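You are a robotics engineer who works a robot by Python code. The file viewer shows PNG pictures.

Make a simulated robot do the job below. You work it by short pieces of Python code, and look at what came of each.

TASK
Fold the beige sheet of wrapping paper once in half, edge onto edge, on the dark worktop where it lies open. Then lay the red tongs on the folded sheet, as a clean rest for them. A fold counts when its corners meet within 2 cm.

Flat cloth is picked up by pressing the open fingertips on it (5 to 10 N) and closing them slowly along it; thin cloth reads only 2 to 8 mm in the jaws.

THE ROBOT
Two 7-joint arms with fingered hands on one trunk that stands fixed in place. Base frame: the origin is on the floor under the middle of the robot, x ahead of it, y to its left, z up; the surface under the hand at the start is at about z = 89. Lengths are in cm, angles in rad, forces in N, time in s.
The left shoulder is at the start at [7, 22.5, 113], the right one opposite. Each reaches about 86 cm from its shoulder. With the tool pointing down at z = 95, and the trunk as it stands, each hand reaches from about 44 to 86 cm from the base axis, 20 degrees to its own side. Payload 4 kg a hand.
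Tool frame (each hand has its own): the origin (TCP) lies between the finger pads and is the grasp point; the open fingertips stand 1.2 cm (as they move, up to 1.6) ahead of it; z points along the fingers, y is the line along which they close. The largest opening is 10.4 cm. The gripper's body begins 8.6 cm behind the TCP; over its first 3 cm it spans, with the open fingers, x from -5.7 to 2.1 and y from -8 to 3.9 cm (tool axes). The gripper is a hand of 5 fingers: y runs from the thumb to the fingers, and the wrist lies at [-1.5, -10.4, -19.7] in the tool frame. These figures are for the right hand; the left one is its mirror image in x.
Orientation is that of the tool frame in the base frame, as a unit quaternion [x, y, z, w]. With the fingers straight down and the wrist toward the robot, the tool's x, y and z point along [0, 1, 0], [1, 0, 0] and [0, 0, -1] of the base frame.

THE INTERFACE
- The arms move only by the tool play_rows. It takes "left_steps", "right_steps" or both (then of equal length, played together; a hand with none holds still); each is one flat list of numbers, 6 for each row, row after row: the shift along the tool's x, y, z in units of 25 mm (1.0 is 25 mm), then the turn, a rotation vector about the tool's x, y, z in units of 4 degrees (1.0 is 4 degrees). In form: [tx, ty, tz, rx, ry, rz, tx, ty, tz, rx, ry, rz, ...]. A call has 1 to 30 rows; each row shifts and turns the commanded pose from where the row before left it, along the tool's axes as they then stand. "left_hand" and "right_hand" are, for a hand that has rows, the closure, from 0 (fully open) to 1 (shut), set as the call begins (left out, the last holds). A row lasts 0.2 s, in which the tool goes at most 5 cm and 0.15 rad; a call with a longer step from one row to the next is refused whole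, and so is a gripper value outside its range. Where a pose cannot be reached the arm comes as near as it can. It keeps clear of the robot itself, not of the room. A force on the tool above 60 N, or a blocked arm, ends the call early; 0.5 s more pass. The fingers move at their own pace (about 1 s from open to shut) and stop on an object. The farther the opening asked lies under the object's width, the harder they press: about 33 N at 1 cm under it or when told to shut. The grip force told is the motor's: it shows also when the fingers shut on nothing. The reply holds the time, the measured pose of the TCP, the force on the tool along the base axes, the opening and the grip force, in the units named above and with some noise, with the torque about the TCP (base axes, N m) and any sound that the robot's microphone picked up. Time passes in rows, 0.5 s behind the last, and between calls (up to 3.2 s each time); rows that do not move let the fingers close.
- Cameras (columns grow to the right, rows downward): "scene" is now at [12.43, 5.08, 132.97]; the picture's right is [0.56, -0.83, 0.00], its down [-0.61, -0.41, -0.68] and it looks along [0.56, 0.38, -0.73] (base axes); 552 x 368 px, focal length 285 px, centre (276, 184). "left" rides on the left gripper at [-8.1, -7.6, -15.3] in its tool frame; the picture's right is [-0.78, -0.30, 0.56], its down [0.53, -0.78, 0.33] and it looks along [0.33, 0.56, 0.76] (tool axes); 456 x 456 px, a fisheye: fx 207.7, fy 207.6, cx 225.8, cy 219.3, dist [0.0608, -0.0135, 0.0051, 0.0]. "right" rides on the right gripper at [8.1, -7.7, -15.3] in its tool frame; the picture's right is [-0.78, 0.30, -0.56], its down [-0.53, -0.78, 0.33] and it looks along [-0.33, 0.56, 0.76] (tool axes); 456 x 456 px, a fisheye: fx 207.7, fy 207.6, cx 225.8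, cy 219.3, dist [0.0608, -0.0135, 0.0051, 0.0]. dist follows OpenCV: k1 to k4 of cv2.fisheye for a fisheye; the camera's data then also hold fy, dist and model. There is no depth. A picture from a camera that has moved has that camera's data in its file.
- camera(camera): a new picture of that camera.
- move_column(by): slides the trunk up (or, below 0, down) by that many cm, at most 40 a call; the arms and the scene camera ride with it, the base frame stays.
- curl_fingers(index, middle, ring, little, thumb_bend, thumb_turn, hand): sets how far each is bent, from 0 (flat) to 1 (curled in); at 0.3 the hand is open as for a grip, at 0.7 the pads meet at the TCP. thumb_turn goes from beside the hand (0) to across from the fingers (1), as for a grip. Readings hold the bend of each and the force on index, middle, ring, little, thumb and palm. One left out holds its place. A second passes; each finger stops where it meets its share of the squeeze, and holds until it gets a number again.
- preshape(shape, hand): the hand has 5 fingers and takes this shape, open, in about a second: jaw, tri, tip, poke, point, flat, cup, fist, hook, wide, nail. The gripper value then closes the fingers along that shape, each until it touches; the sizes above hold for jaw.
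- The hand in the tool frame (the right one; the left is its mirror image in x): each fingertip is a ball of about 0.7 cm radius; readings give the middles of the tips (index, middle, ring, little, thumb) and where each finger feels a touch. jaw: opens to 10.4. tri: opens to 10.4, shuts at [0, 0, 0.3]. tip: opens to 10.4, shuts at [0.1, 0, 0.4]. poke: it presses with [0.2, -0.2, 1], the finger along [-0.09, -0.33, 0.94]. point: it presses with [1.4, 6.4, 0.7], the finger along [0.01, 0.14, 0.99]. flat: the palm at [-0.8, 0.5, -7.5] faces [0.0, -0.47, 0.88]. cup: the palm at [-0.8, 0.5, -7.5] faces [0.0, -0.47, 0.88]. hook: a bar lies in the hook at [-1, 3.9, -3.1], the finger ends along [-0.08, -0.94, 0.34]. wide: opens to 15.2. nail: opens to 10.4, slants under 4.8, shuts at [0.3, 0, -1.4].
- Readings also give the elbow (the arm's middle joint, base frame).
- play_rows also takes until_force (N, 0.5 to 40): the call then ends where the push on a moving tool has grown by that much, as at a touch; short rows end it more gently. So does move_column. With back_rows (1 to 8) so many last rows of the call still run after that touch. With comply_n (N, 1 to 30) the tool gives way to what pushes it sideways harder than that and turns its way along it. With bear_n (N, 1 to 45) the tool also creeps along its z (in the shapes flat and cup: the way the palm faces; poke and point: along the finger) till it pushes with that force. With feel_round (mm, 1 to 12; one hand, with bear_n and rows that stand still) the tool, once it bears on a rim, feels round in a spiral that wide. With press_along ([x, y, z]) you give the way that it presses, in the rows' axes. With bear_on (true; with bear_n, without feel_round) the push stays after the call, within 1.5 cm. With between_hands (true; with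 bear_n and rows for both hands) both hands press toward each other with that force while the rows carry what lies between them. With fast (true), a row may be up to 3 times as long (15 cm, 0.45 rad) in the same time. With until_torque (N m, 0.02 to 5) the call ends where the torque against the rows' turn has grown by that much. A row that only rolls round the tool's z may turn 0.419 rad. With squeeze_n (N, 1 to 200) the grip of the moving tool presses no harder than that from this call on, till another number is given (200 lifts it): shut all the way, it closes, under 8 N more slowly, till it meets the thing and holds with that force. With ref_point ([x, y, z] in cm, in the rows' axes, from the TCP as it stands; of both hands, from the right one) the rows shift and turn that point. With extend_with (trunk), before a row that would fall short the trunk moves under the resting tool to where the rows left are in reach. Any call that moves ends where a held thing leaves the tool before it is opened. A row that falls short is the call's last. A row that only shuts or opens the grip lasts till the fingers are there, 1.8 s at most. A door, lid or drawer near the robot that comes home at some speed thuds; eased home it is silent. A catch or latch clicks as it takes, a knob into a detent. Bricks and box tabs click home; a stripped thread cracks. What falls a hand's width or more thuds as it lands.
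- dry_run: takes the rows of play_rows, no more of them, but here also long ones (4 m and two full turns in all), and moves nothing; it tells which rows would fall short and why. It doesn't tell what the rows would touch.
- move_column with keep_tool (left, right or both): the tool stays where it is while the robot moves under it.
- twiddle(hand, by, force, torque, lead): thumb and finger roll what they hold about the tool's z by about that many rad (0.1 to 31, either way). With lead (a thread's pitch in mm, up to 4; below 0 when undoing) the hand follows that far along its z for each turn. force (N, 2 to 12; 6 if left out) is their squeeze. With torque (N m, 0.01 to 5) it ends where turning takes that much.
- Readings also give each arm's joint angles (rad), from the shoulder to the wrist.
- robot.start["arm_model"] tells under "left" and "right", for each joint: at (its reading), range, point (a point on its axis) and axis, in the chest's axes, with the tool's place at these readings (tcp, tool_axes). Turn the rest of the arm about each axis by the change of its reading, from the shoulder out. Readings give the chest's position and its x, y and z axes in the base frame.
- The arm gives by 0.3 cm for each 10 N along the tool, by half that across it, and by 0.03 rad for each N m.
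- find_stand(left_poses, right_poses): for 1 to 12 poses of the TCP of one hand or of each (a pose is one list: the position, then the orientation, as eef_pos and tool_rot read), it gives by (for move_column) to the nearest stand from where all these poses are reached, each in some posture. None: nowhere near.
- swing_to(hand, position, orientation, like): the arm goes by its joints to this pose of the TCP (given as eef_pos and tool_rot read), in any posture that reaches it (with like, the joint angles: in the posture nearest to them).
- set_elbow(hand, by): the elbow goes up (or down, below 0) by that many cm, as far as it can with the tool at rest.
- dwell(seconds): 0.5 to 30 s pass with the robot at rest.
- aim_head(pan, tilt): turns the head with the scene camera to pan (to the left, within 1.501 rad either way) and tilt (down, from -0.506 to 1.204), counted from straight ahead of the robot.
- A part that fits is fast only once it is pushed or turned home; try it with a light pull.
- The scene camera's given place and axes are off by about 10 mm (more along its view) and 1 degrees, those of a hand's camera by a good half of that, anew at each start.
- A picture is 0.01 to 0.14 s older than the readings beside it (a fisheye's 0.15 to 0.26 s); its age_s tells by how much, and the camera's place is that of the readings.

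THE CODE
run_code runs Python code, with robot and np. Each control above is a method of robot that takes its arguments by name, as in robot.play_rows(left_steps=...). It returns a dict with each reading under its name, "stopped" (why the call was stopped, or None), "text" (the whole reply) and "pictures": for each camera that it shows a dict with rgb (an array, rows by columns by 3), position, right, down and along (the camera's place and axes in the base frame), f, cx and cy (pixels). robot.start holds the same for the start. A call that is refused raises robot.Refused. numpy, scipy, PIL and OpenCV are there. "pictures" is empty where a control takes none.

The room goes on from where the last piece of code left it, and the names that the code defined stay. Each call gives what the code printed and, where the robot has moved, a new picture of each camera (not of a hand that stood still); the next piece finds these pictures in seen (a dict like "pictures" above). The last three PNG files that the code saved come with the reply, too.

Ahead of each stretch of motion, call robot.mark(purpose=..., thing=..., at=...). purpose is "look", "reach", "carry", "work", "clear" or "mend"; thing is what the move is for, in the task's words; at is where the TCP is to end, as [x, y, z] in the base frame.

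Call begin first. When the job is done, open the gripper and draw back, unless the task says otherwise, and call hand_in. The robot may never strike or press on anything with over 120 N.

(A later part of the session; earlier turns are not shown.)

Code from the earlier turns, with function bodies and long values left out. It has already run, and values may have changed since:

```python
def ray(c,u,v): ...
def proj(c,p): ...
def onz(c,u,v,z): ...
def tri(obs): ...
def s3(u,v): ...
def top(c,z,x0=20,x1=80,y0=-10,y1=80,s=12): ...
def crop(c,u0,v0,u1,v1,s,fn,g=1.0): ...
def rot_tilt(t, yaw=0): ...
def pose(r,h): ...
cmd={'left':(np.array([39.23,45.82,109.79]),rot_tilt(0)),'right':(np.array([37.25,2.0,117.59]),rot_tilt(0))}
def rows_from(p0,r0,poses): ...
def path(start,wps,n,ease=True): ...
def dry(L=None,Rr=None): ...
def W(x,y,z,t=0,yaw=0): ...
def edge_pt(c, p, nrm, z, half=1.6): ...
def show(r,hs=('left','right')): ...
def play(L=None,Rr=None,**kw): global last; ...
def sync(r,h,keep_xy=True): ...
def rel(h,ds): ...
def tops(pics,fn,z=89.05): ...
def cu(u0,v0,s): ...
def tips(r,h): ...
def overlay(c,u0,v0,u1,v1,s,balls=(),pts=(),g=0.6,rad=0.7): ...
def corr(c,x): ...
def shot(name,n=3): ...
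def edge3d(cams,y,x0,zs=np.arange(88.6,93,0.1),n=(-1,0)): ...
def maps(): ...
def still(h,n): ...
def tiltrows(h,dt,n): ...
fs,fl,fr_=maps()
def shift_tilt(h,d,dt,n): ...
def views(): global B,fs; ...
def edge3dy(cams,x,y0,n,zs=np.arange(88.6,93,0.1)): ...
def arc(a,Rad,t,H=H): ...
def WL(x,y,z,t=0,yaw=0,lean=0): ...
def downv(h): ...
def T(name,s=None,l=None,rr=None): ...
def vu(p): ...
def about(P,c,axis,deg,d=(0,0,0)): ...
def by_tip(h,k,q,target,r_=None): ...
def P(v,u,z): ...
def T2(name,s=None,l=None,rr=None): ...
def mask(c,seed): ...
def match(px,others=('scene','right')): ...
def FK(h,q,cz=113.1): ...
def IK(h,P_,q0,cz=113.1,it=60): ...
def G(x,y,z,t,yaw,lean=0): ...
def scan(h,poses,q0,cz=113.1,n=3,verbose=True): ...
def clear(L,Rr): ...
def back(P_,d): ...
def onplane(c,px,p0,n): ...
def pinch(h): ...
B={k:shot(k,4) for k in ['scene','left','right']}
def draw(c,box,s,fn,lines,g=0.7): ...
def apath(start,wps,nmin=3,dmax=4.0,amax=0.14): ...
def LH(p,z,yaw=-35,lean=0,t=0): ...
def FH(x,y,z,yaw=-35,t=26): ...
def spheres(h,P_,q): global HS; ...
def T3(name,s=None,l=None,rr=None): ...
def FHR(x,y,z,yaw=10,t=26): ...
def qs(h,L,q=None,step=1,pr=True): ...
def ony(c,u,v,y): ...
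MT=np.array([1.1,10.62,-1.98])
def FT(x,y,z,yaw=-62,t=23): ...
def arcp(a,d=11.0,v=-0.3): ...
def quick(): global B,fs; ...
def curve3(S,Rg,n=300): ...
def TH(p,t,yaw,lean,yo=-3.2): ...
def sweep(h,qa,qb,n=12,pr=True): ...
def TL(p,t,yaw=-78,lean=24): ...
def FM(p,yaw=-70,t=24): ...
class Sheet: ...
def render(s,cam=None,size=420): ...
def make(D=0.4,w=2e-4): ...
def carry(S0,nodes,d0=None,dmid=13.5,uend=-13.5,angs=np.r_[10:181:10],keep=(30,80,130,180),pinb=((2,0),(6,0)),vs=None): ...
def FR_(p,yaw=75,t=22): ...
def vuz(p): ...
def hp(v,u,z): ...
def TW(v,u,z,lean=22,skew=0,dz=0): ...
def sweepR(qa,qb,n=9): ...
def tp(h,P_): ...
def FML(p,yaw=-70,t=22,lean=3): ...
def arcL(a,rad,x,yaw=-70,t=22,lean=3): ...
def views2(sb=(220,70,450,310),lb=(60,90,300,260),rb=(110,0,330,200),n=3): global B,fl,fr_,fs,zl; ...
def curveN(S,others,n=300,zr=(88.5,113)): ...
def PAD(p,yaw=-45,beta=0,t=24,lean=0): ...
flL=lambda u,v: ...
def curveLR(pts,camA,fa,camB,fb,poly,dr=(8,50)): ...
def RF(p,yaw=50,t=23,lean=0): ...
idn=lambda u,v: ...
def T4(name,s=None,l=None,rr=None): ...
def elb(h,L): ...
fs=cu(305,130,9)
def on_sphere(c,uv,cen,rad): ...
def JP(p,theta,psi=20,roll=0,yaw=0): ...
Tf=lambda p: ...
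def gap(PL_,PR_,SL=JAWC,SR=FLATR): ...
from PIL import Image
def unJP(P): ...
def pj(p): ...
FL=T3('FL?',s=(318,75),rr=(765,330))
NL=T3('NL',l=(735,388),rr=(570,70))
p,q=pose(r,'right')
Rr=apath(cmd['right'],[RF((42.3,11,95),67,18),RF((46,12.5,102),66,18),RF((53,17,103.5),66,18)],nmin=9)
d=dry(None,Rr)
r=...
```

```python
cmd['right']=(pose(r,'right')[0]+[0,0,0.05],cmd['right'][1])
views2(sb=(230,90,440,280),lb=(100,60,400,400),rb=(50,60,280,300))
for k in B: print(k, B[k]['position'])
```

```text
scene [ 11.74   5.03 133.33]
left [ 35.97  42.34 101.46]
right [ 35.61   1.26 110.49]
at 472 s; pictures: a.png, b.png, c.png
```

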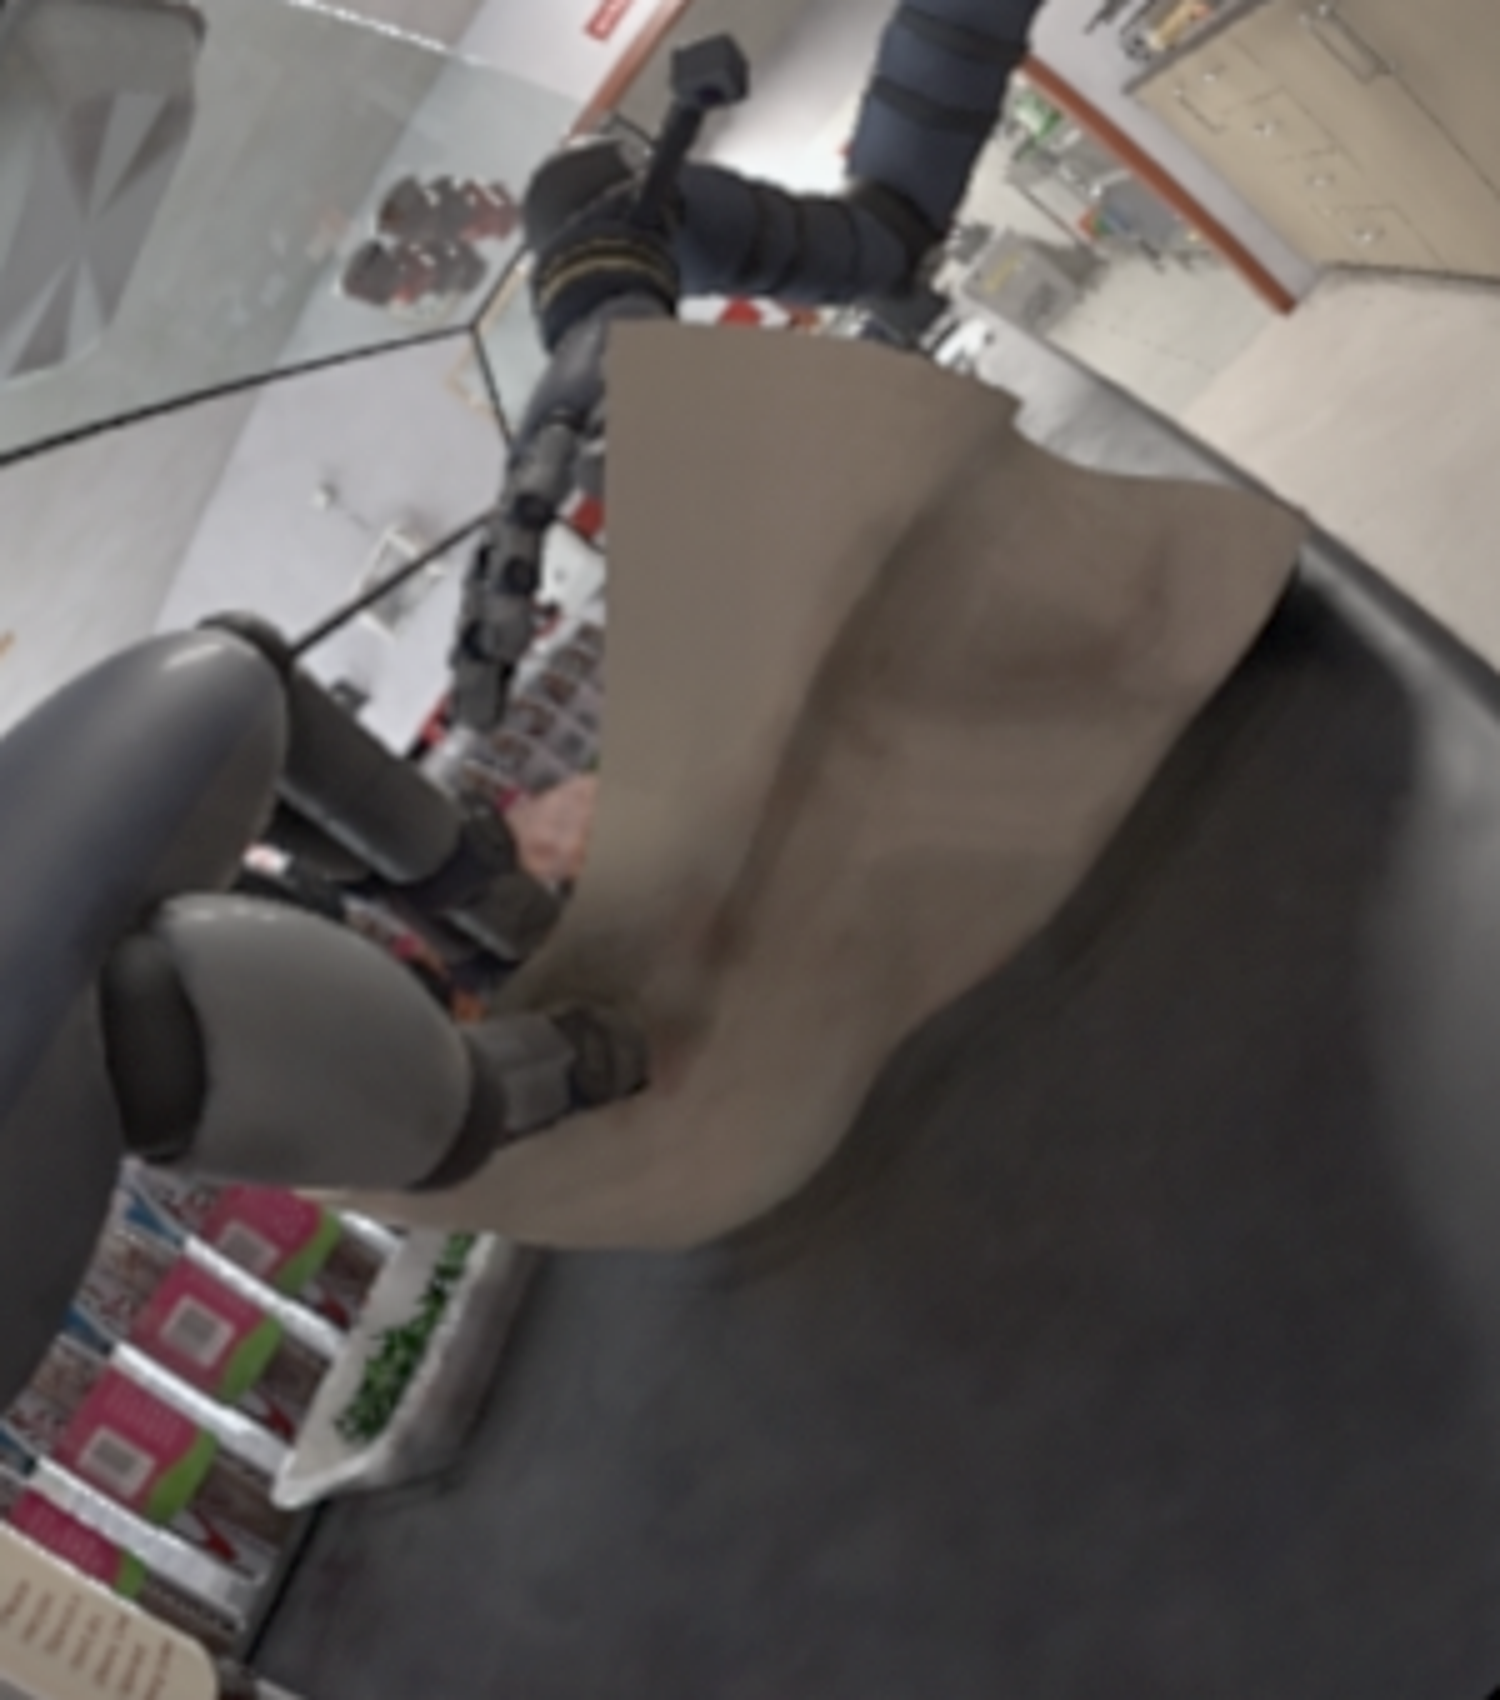

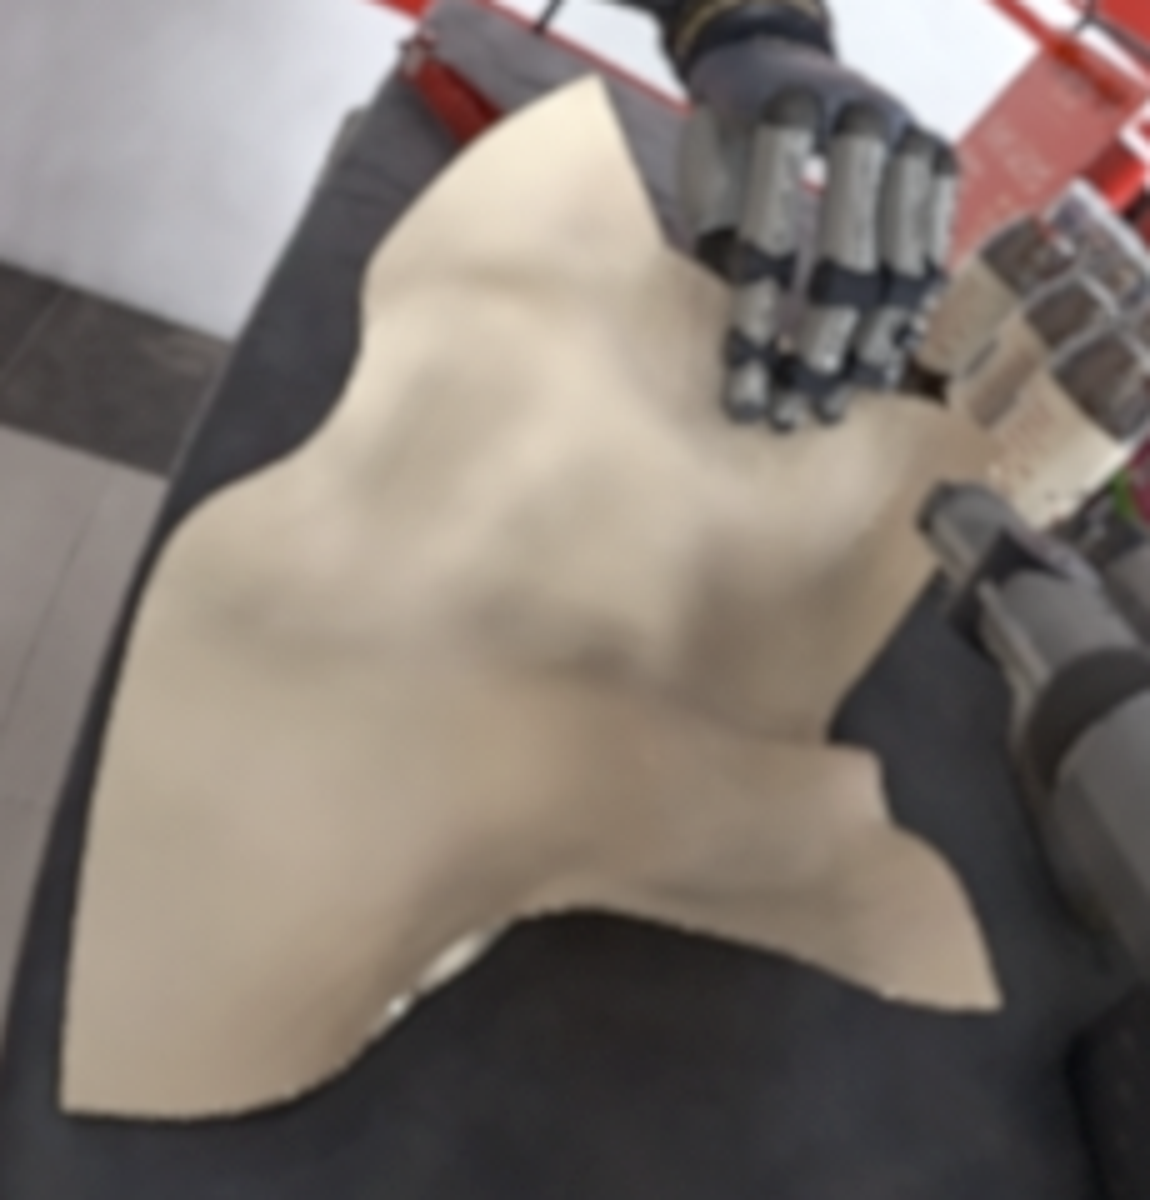

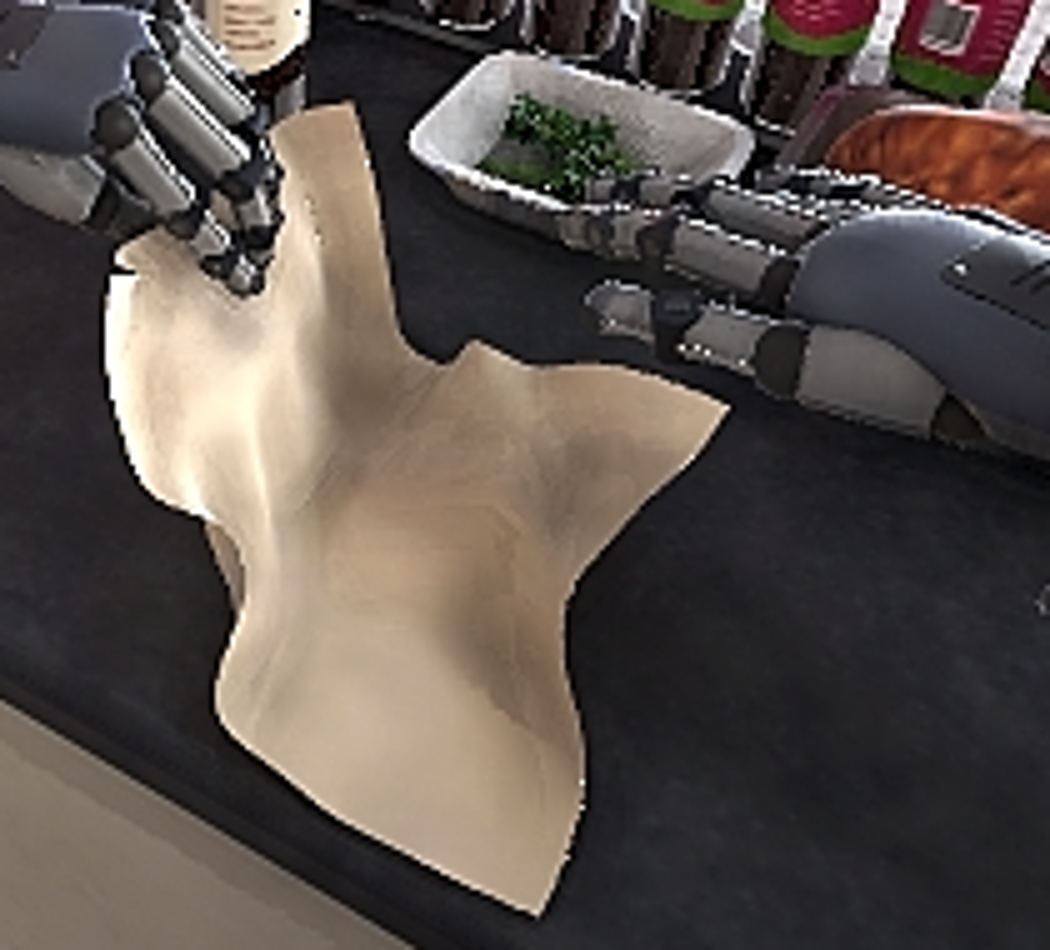

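```python
NR=T3('NR',s=(540,915),rr=(63,1108))
FR=T3('FR',s=(731,405),rr=(1001,1005))
NL=T3('NL',l=(608,325),rr=(597,75)); print(pj(NL))
p=T3('far ridge',s=(475,342),rr=(875,755))
p=T3('far val1',s=(530,365),rr=(893,820))
p=T3('far val',s=(440,362),rr=(830,740)); print(pj(p))
p=T3('far val',s=(400,335),rr=(835,715),l=(700,1245)); print(pj(p))
p=T3('FL',s=(353,102),rr=(990,440)); print(pj(p))
p=T3('nf',s=(217,700),rr=(165,545),l=(1303,520)); print(pj(p))
print('right edge')
re=curveN([(540,915),(570,850),(585,790),(578,720),(565,660),(570,600),(620,530),(690,460),(731,405)],[(B['right'],fr_,[(63,1108),(180,1117),(290,1098),(350,1060),(420,1000),(500,935),(580,907),(680,925),(800,960),(900,997),(1001,1005)])])
print(np.linalg.norm(np.diff(re,axis=0),axis=1).sum())
print('near edge')
ne=curveN([(540,915),(430,860),(330,810),(260,760),(217,700),(235,620),(245,560),(210,520),(150,490),(110,400),(108,280)],[(B['right'],fr_,[(63,1108),(80,880),(115,690),(165,545),(220,490),(310,440),(355,370),(365,280),(430,180),(510,115),(597,75)])])
print(np.cumsum(np.linalg.norm(np.diff(ne,axis=0),axis=1)))
```

```text
NR [34.9  8.4 89. ] err 1.1
FR [54.2 10.6 95.6] err 1.2
NL [ 39.3  27.7 104.2] err 1.5
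[[119, 276], [600, 321], [594, 79]]
far ridge [56.3 21.9 91.7] err 1.4
far val1 [56.4 19.2 91.7] err 1.6
far val [55.4 23.  90.7] err 1.5
[[442, 356], [711, 1138], [823, 742]]
far val [56.8 25.5 89.7] err 2.2
[[405, 335], [689, 1247], [824, 715]]
FL [ 56.4  28.9 100.8] err 0.9
[[351, 105], [286, 1096], [995, 440]]
nf [34.3 20.9 92. ] err 0.7
[[215, 699], [1301, 519], [164, 549]]
right edge
(540, 915) [34.8  8.3 89. ] [2.4]
(570, 850) [37.1  8.4 89.8] [0.2]
(585, 790) [39.1  8.9 90.4] [0.2]
(578, 720) [40.8 10.1 91.4] [0.2]
(565, 660) [42.2 11.4 92.3] [0.2]
(570, 600) [43.6 12.1 93.7] [0.1]
(620, 530) [46.6 11.7 94.8] [0.1]
(690, 460) [50.9 10.9 95.1] [0.3]
(731, 405) [54.  10.6 95.6] [0.2]
21.80122930470427
near edge
(540, 915) [34.8  8.3 89. ] [2.4]
(430, 860) [34.6 12.3 89. ] [0.4]
(330, 810) [34.3 16.1 89. ] [0.2]
(260, 760) [34.2 18.9 89.9] [0.4]
(217, 700) [34.3 20.7 92. ] [0.4]
(235, 620) [35.7 20.9 94.9] [0.1]
(245, 560) [36.8 21.3 96.7] [0.3]
(210, 520) [36.9 22.7 97.7] [0.2]
(150, 490) [36.6 24.9 98.2] [0.1]
(110, 400) [ 37.2  26.8 100.9] [0.1]
(108, 280) [ 39.2  28.1 103.9] [0.3]
[ 3.96  7.76 10.72 13.52 16.71 18.85 20.62 22.86 26.18 30.05]
at 472 s; pictures: none, as the robot has not moved
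```

```python
tgt=RF((55.0,21.7,90.0),66,18)
robot.mark(purpose='reach',thing='beige sheet of wrapping paper',at=[float(x) for x in tgt[0]])
Rr=apath(cmd['right'],[RF((54.6,20.8,98),66,18),RF((55.0,21.7,92.5),66,18),RF((55.0,21.7,90.3),66,18)],nmin=9)
d=dry(None,Rr); print(len(Rr),d[:300]); clear(None,Rr); print(elb('right',Rr))
def pin(h,n=18,rows=6):
    a=[float(x) for x in cmd[h][1].inv().apply([0,0,-1])]
    kw=dict(bear_n=n,bear_on=True,press_along=a)
    r=play([cmd[h]]*rows,None,**kw) if h=='left' else play(None,[cmd[h]]*rows,**kw)
    cmd[h]=(pose(r,h)[0],cmd[h][1]); return r
if 'short' not in d:
    r=play(None,Rr); show(r,('right',))
    r=pin('right',18,7); show(r); print(np.round(tips(r,'right'),1))
    views2(sb=(230,90,440,280),lb=(100,60,400,400),rb=(90,20,340,240))
```

```text
9 every row is in reach
right fingertips at the last pose, as now bent (base frame): [[52.6, 21.6, 90.5], [55.1, 21.7, 90.2], [56.5, 19.7, 89.8], [57.7, 16.8, 90.9], [48.1, 18.8, 91.4]]
gap between the arms: [8.3, 7.2, 6.2, 5.7, 5.9, 6.7, 7.6, 8.5, 9.2] 
lowest non-tip part: 88.4
([[37.0, -36.0, 111.0], [38.0, -33.0, 111.0], [38.0, -32.0, 107.0], [38.0, -32.0, 106.0]], array([ 1.33,  0.34, -1.67,  1.7 , -2.24,  0.52, -2.64]), np.float64(0.0))
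t 474.8 stopped None
right pos [50.08 13.36 85.11] cmd [50.14 13.48 85.14] roterr deg [ 0.1  -0.06 -0.08] F [0.4, 0.0, 0.2] M [0.01, 0.01, 0.03] w 9.57 gf 0.1
   ff [0.0, 0.1, 0.0, 0.0, 0.0, 0.0] tips [[1.11, 9.56, -2.48], [-1.06, 10.56, -1.88], [-3.2, 9.39, -1.91], [-5.51, 7.57, -3.54], [4.1, 5.63, -4.71]] elbow [36.74, -31.77, 101.89]
t 477.0 stopped None
left pos [48.04 29.29 97.92] cmd [48. 29. 98.] roterr deg [ 0.04  0.35 -0.17] F [-0.7, -1.4, -0.1] M [0.04, 0.03, 0.01] w 0.01 gf 12.3
   ff [0.0, 0.1, 0.1, 0.0, 0.0, 0.0] tips [[-0.45, 0.49, 0.5], [1.0, 0.32, 0.54], [2.73, 0.0, -0.03], [4.28, 0.17, -1.16], [0.01, -0.9, 0.28]] elbow [13.75, 54.35, 107.98]
right pos [50.02 13.45 83.63] cmd [50.02 13.45 83.63] roterr deg [ 1.89 -1.16 -0.08] F [-0.9, -0.7, 12.8] M [0.91, -0.53, 0.0] w 0.01 gf 0.1
   ff [0.3, 0.8, 0.1, 0.0, 0.0, 0.1] tips [[1.23, 9.93, -2.69], [-1.11, 10.91, -2.33], [-3.17, 9.98, -2.75], [-5.49, 7.53, -3.61], [4.1, 5.63, -4.71]] elbow [36.28, -31.95, 100.49]
[[52.3 21.6 89.6]
 [54.9 21.6 89.6]
 [56.3 19.9 89.7]
 [57.4 16.5 89.6]
 [47.7 18.5 90. ]]
at 477 s; pictures: scene, right, a.png, b.png, c.png
```

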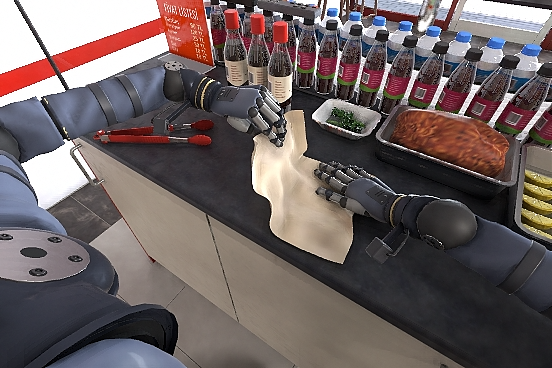

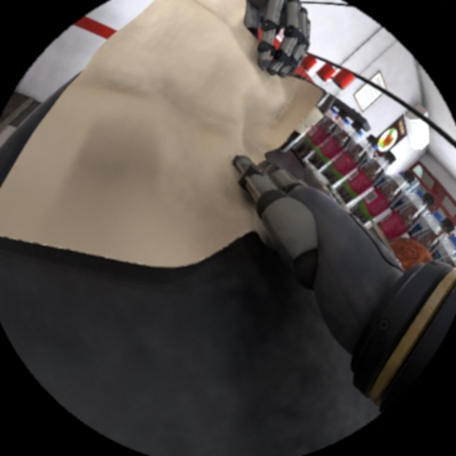

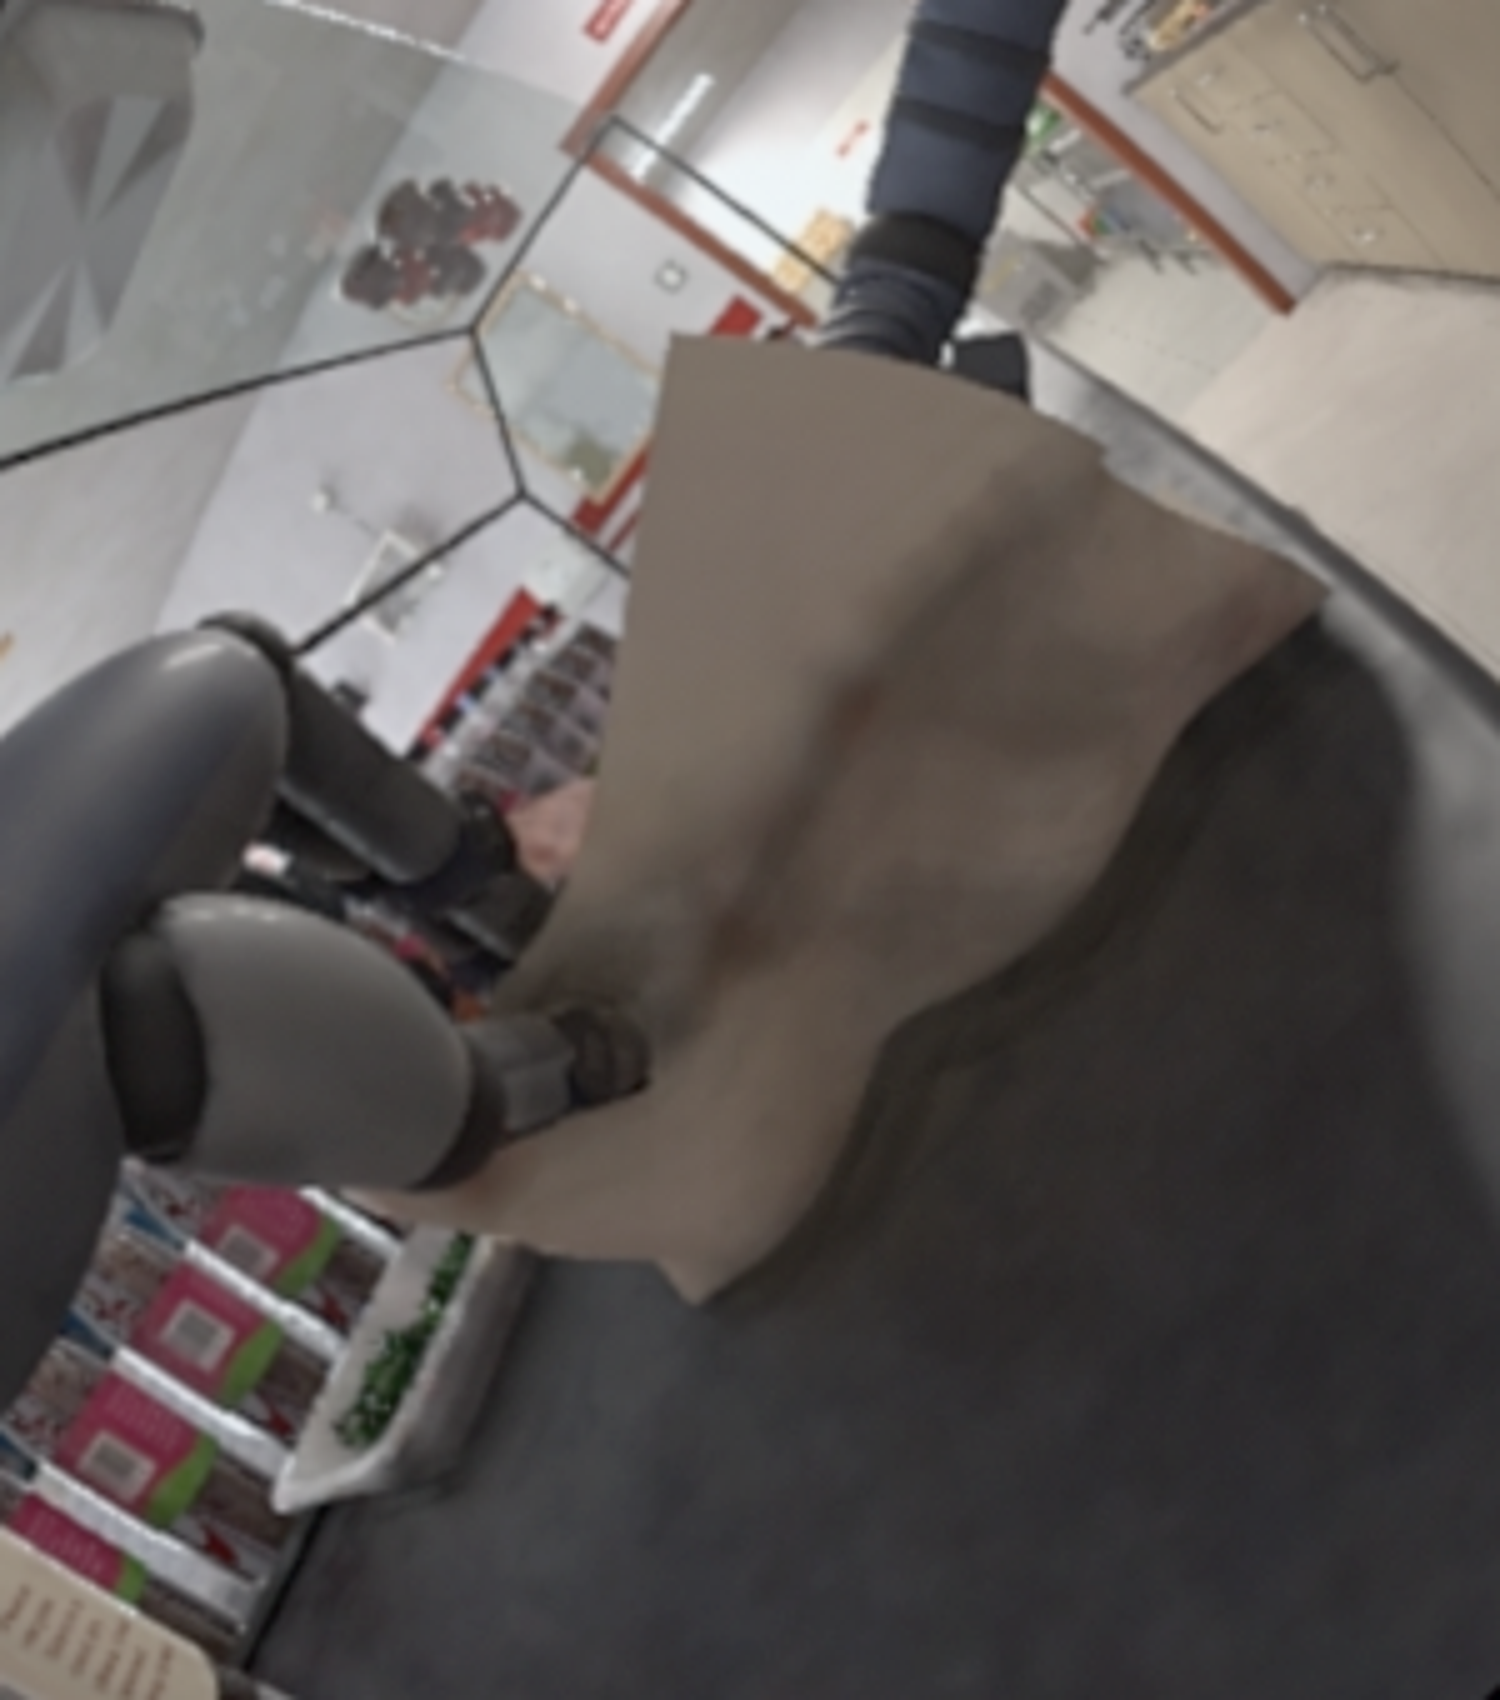

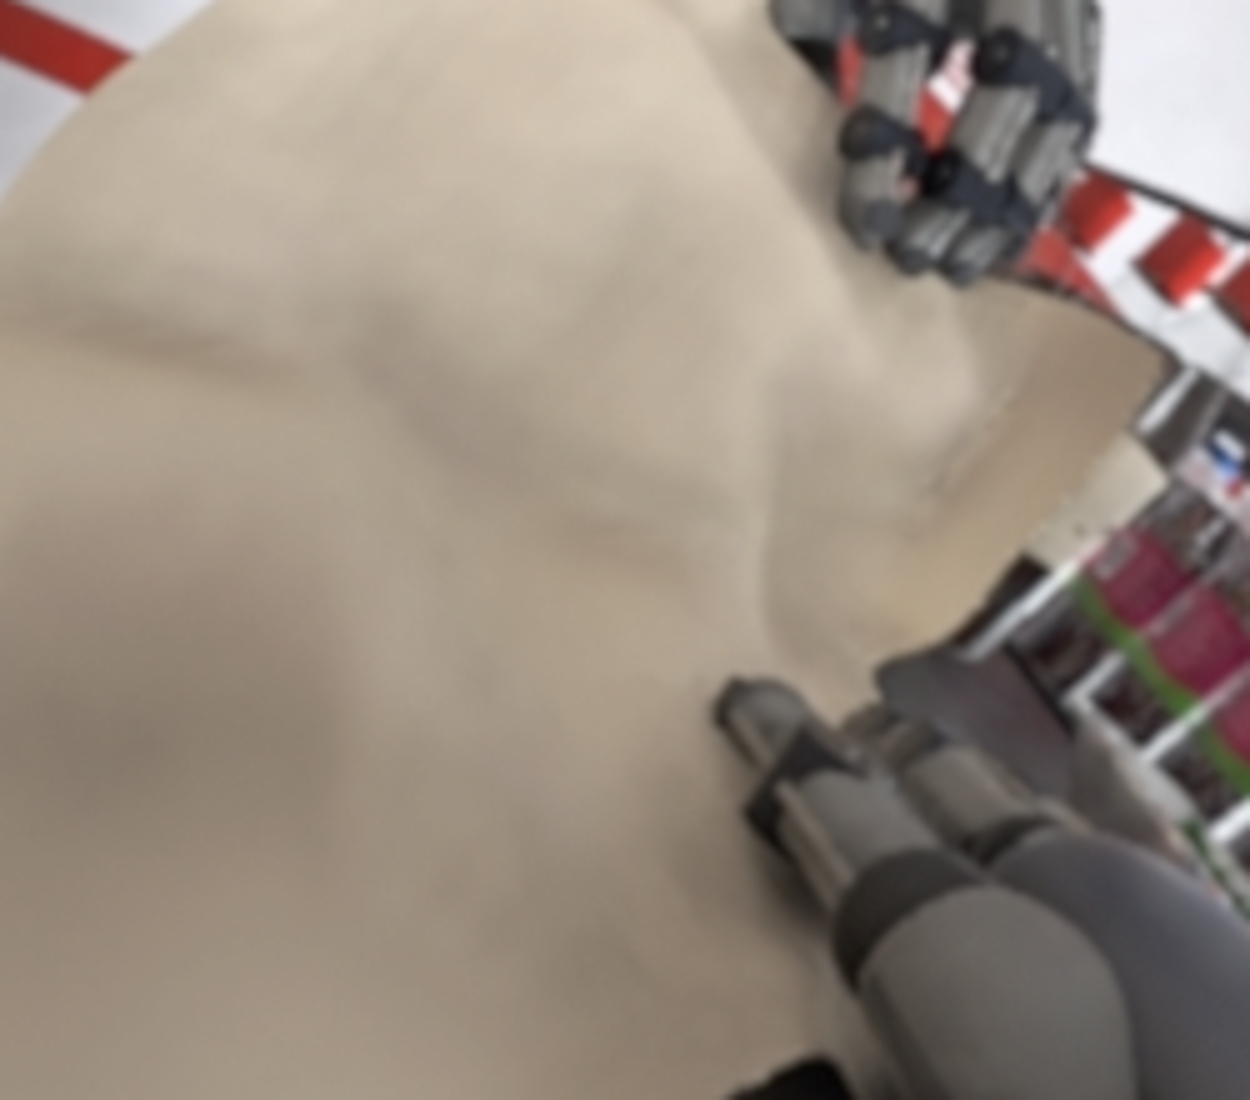

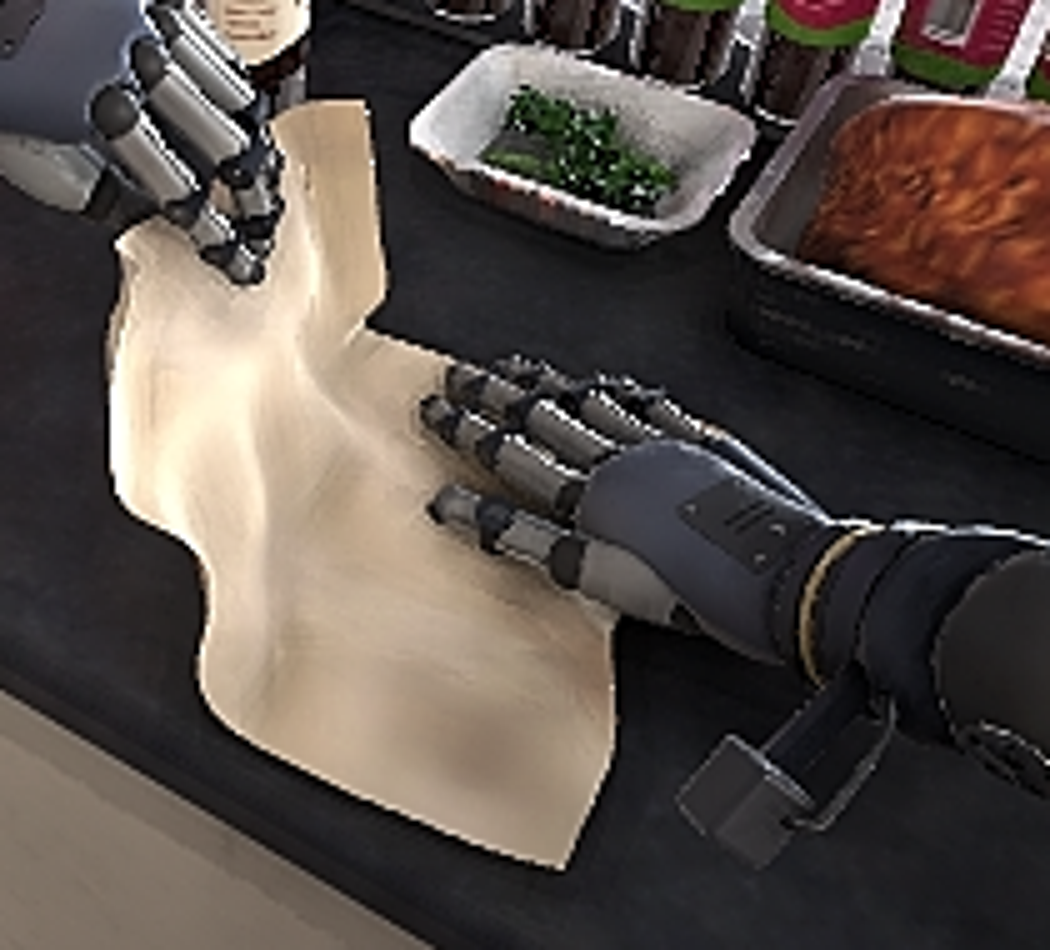

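```python
for n_,s in [('far hinge',(365,325)),('far edge',(445,357)),('NR',(565,867)),('r1',(614,755)),('r2',(614,625)),('n1',(400,820)),('n2',(260,752))]:
    print(n_,np.round(onz(B['scene'],*fs(*s),89.3),1))
p=T3('far hinge',s=(365,325),l=(700,1303),rr=(877,675))
p=T3('far k',s=(386,295),l=(655,1262),rr=(945,640))
p=T3('FL',s=(363,100),rr=(1170,360))
print(pj(tips(r,'right')[0]),pj(tips(r,'right')[1]))
im=top(B['scene'],89.3,28,66,0,40,s=22); Image.fromarray(im).save('a.png')
im=top(B['right'],89.3,28,66,0,40,s=22); Image.fromarray(im).save('b.png')
```

```text
far hinge [56.2 27.3 89.3]
far edge [56.3 23.2 89.3]
NR [36.3  8.3 89.3]
r1 [41.2  8.6 89.3]
r2 [46.5 10.9 89.3]
n1 [34.8 13.7 89.3]
n2 [34.4 19.1 89.3]
far hinge [56.1 27.2 89.6] err 2.1
far k [56.4 26.6 91.4] err 3.4
FL [ 55.9  28.  101.2] err 1.1
[[435, 419], [820, 1080], [847, 753]] [[463, 384], [760, 1122], [918, 798]]
at 477 s; pictures: a.png, b.png
```

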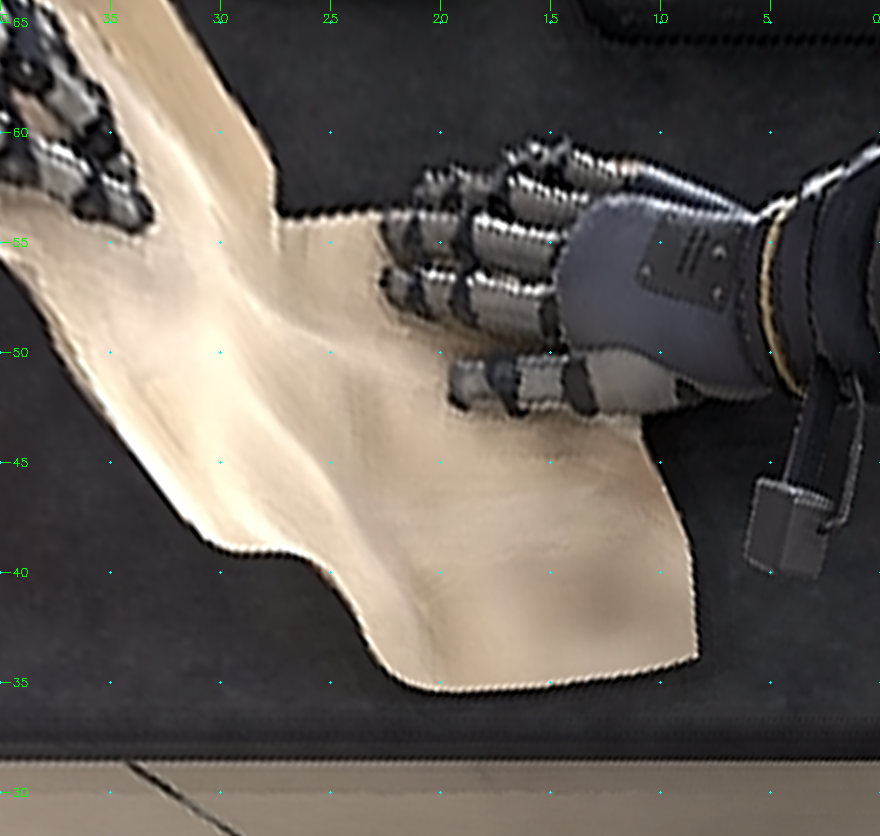

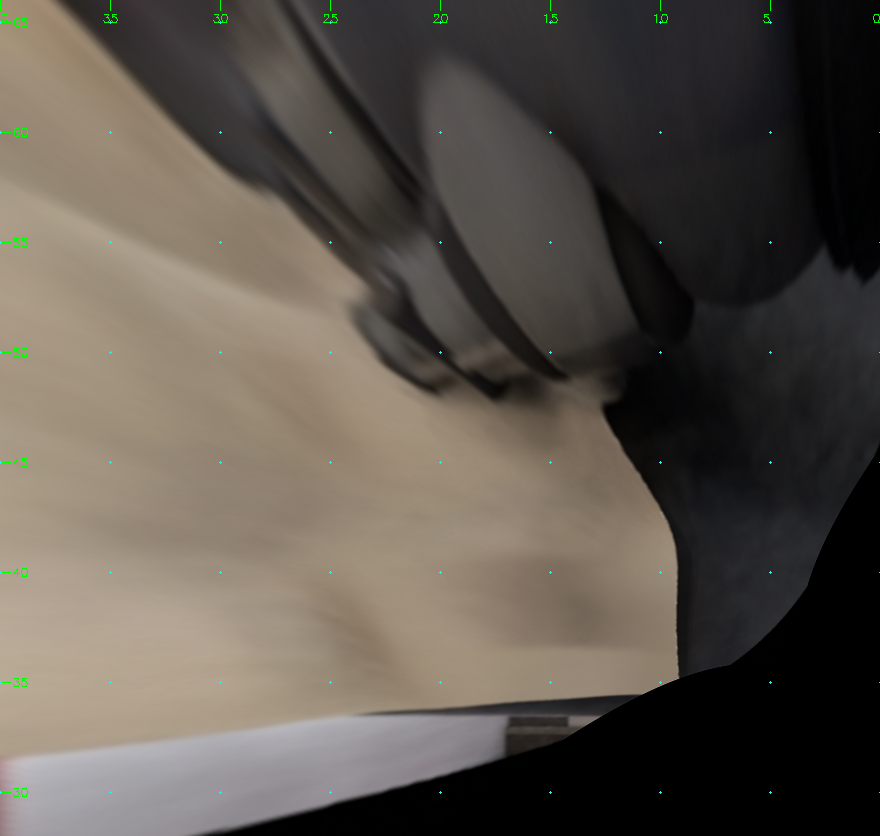

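```python
p,q=cmd['right']
robot.mark(purpose='work',thing='beige sheet of wrapping paper',at=[float(x) for x in p+[-0.4,1.3,0]])
Rr=[(p+d_,q) for d_ in np.array([[0,0,1.2],[0,0.1,2.3],[-0.2,0.7,2.5],[-0.4,1.3,2.3],[-0.4,1.3,1.4],[-0.4,1.3,0.8]])]
d=dry(None,Rr); print(d[:300])
if 'short' not in d:
    r=play(None,Rr); show(r,('right',))
    r=pin('right',22,9); show(r); print(np.round(tips(r,'right'),1))
    views2(sb=(230,90,440,280),lb=(100,60,400,400),rb=(90,20,340,240))
    im=top(B['scene'],89.3,28,66,0,40,s=22); Image.fromarray(im).save('a.png')
```

```text
every row is in reach
right fingertips at the last pose, as now bent (base frame): [[52.1, 23.1, 89.0], [54.6, 23.1, 88.9], [56.1, 21.3, 89.0], [57.1, 18.0, 89.2], [47.5, 20.0, 89.6]]
t 478.8 stopped None
right pos [49.65 14.67 84.09] cmd [49.62 14.75 84.43] roterr deg [ 1.54 -1.16 -0.33] F [-1.0, -3.0, 11.3] M [0.9, -0.4, -0.1] w 0.01 gf 0.0
   ff [0.3, 1.0, 0.0, 0.0, 0.0, 0.0] tips [[1.23, 9.66, -2.47], [-1.08, 10.67, -1.95], [-3.16, 9.81, -2.34], [-5.47, 7.56, -3.67], [4.1, 5.63, -4.71]] elbow [36.82, -30.75, 101.72]
t 481.3 stopped None
left pos [47.99 29.14 98.01] cmd [48. 29. 98.] roterr deg [ 0.06  0.31 -0.27] F [-0.1, -0.2, 0.5] M [0.02, -0.03, 0.0] w 0.01 gf 11.9
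   ff [0.0, 0.1, 0.0, 0.1, 0.1, 0.0] tips [[-0.45, 0.49, 0.5], [1.0, 0.32, 0.54], [2.73, 0.0, -0.03], [4.28, 0.17, -1.16], [0.01, -0.9, 0.28]] elbow [13.41, 54.5, 107.72]
right pos [49.82 14.95 83.61] cmd [49.82 14.95 83.61] roterr deg [ 3.68 -2.35 -0.23] F [1.8, 0.6, 22.7] M [1.64, -0.92, -0.11] w 0.01 gf 0.0
   ff [0.4, 2.9, 0.5, 0.0, 0.0, 0.1] tips [[1.3, 9.84, -2.64], [-1.15, 10.7, -2.09], [-3.31, 9.95, -2.5], [-5.42, 7.48, -3.59], [4.18, 5.56, -4.68]] elbow [36.44, -30.99, 100.16]
[[51.9 22.9 89.8]
 [54.5 22.8 89.6]
 [56.2 21.1 89.7]
 [57.  17.8 89.8]
 [47.3 19.8 90. ]]
at 482 s; pictures: scene, right, b.png, c.png, a.png
```

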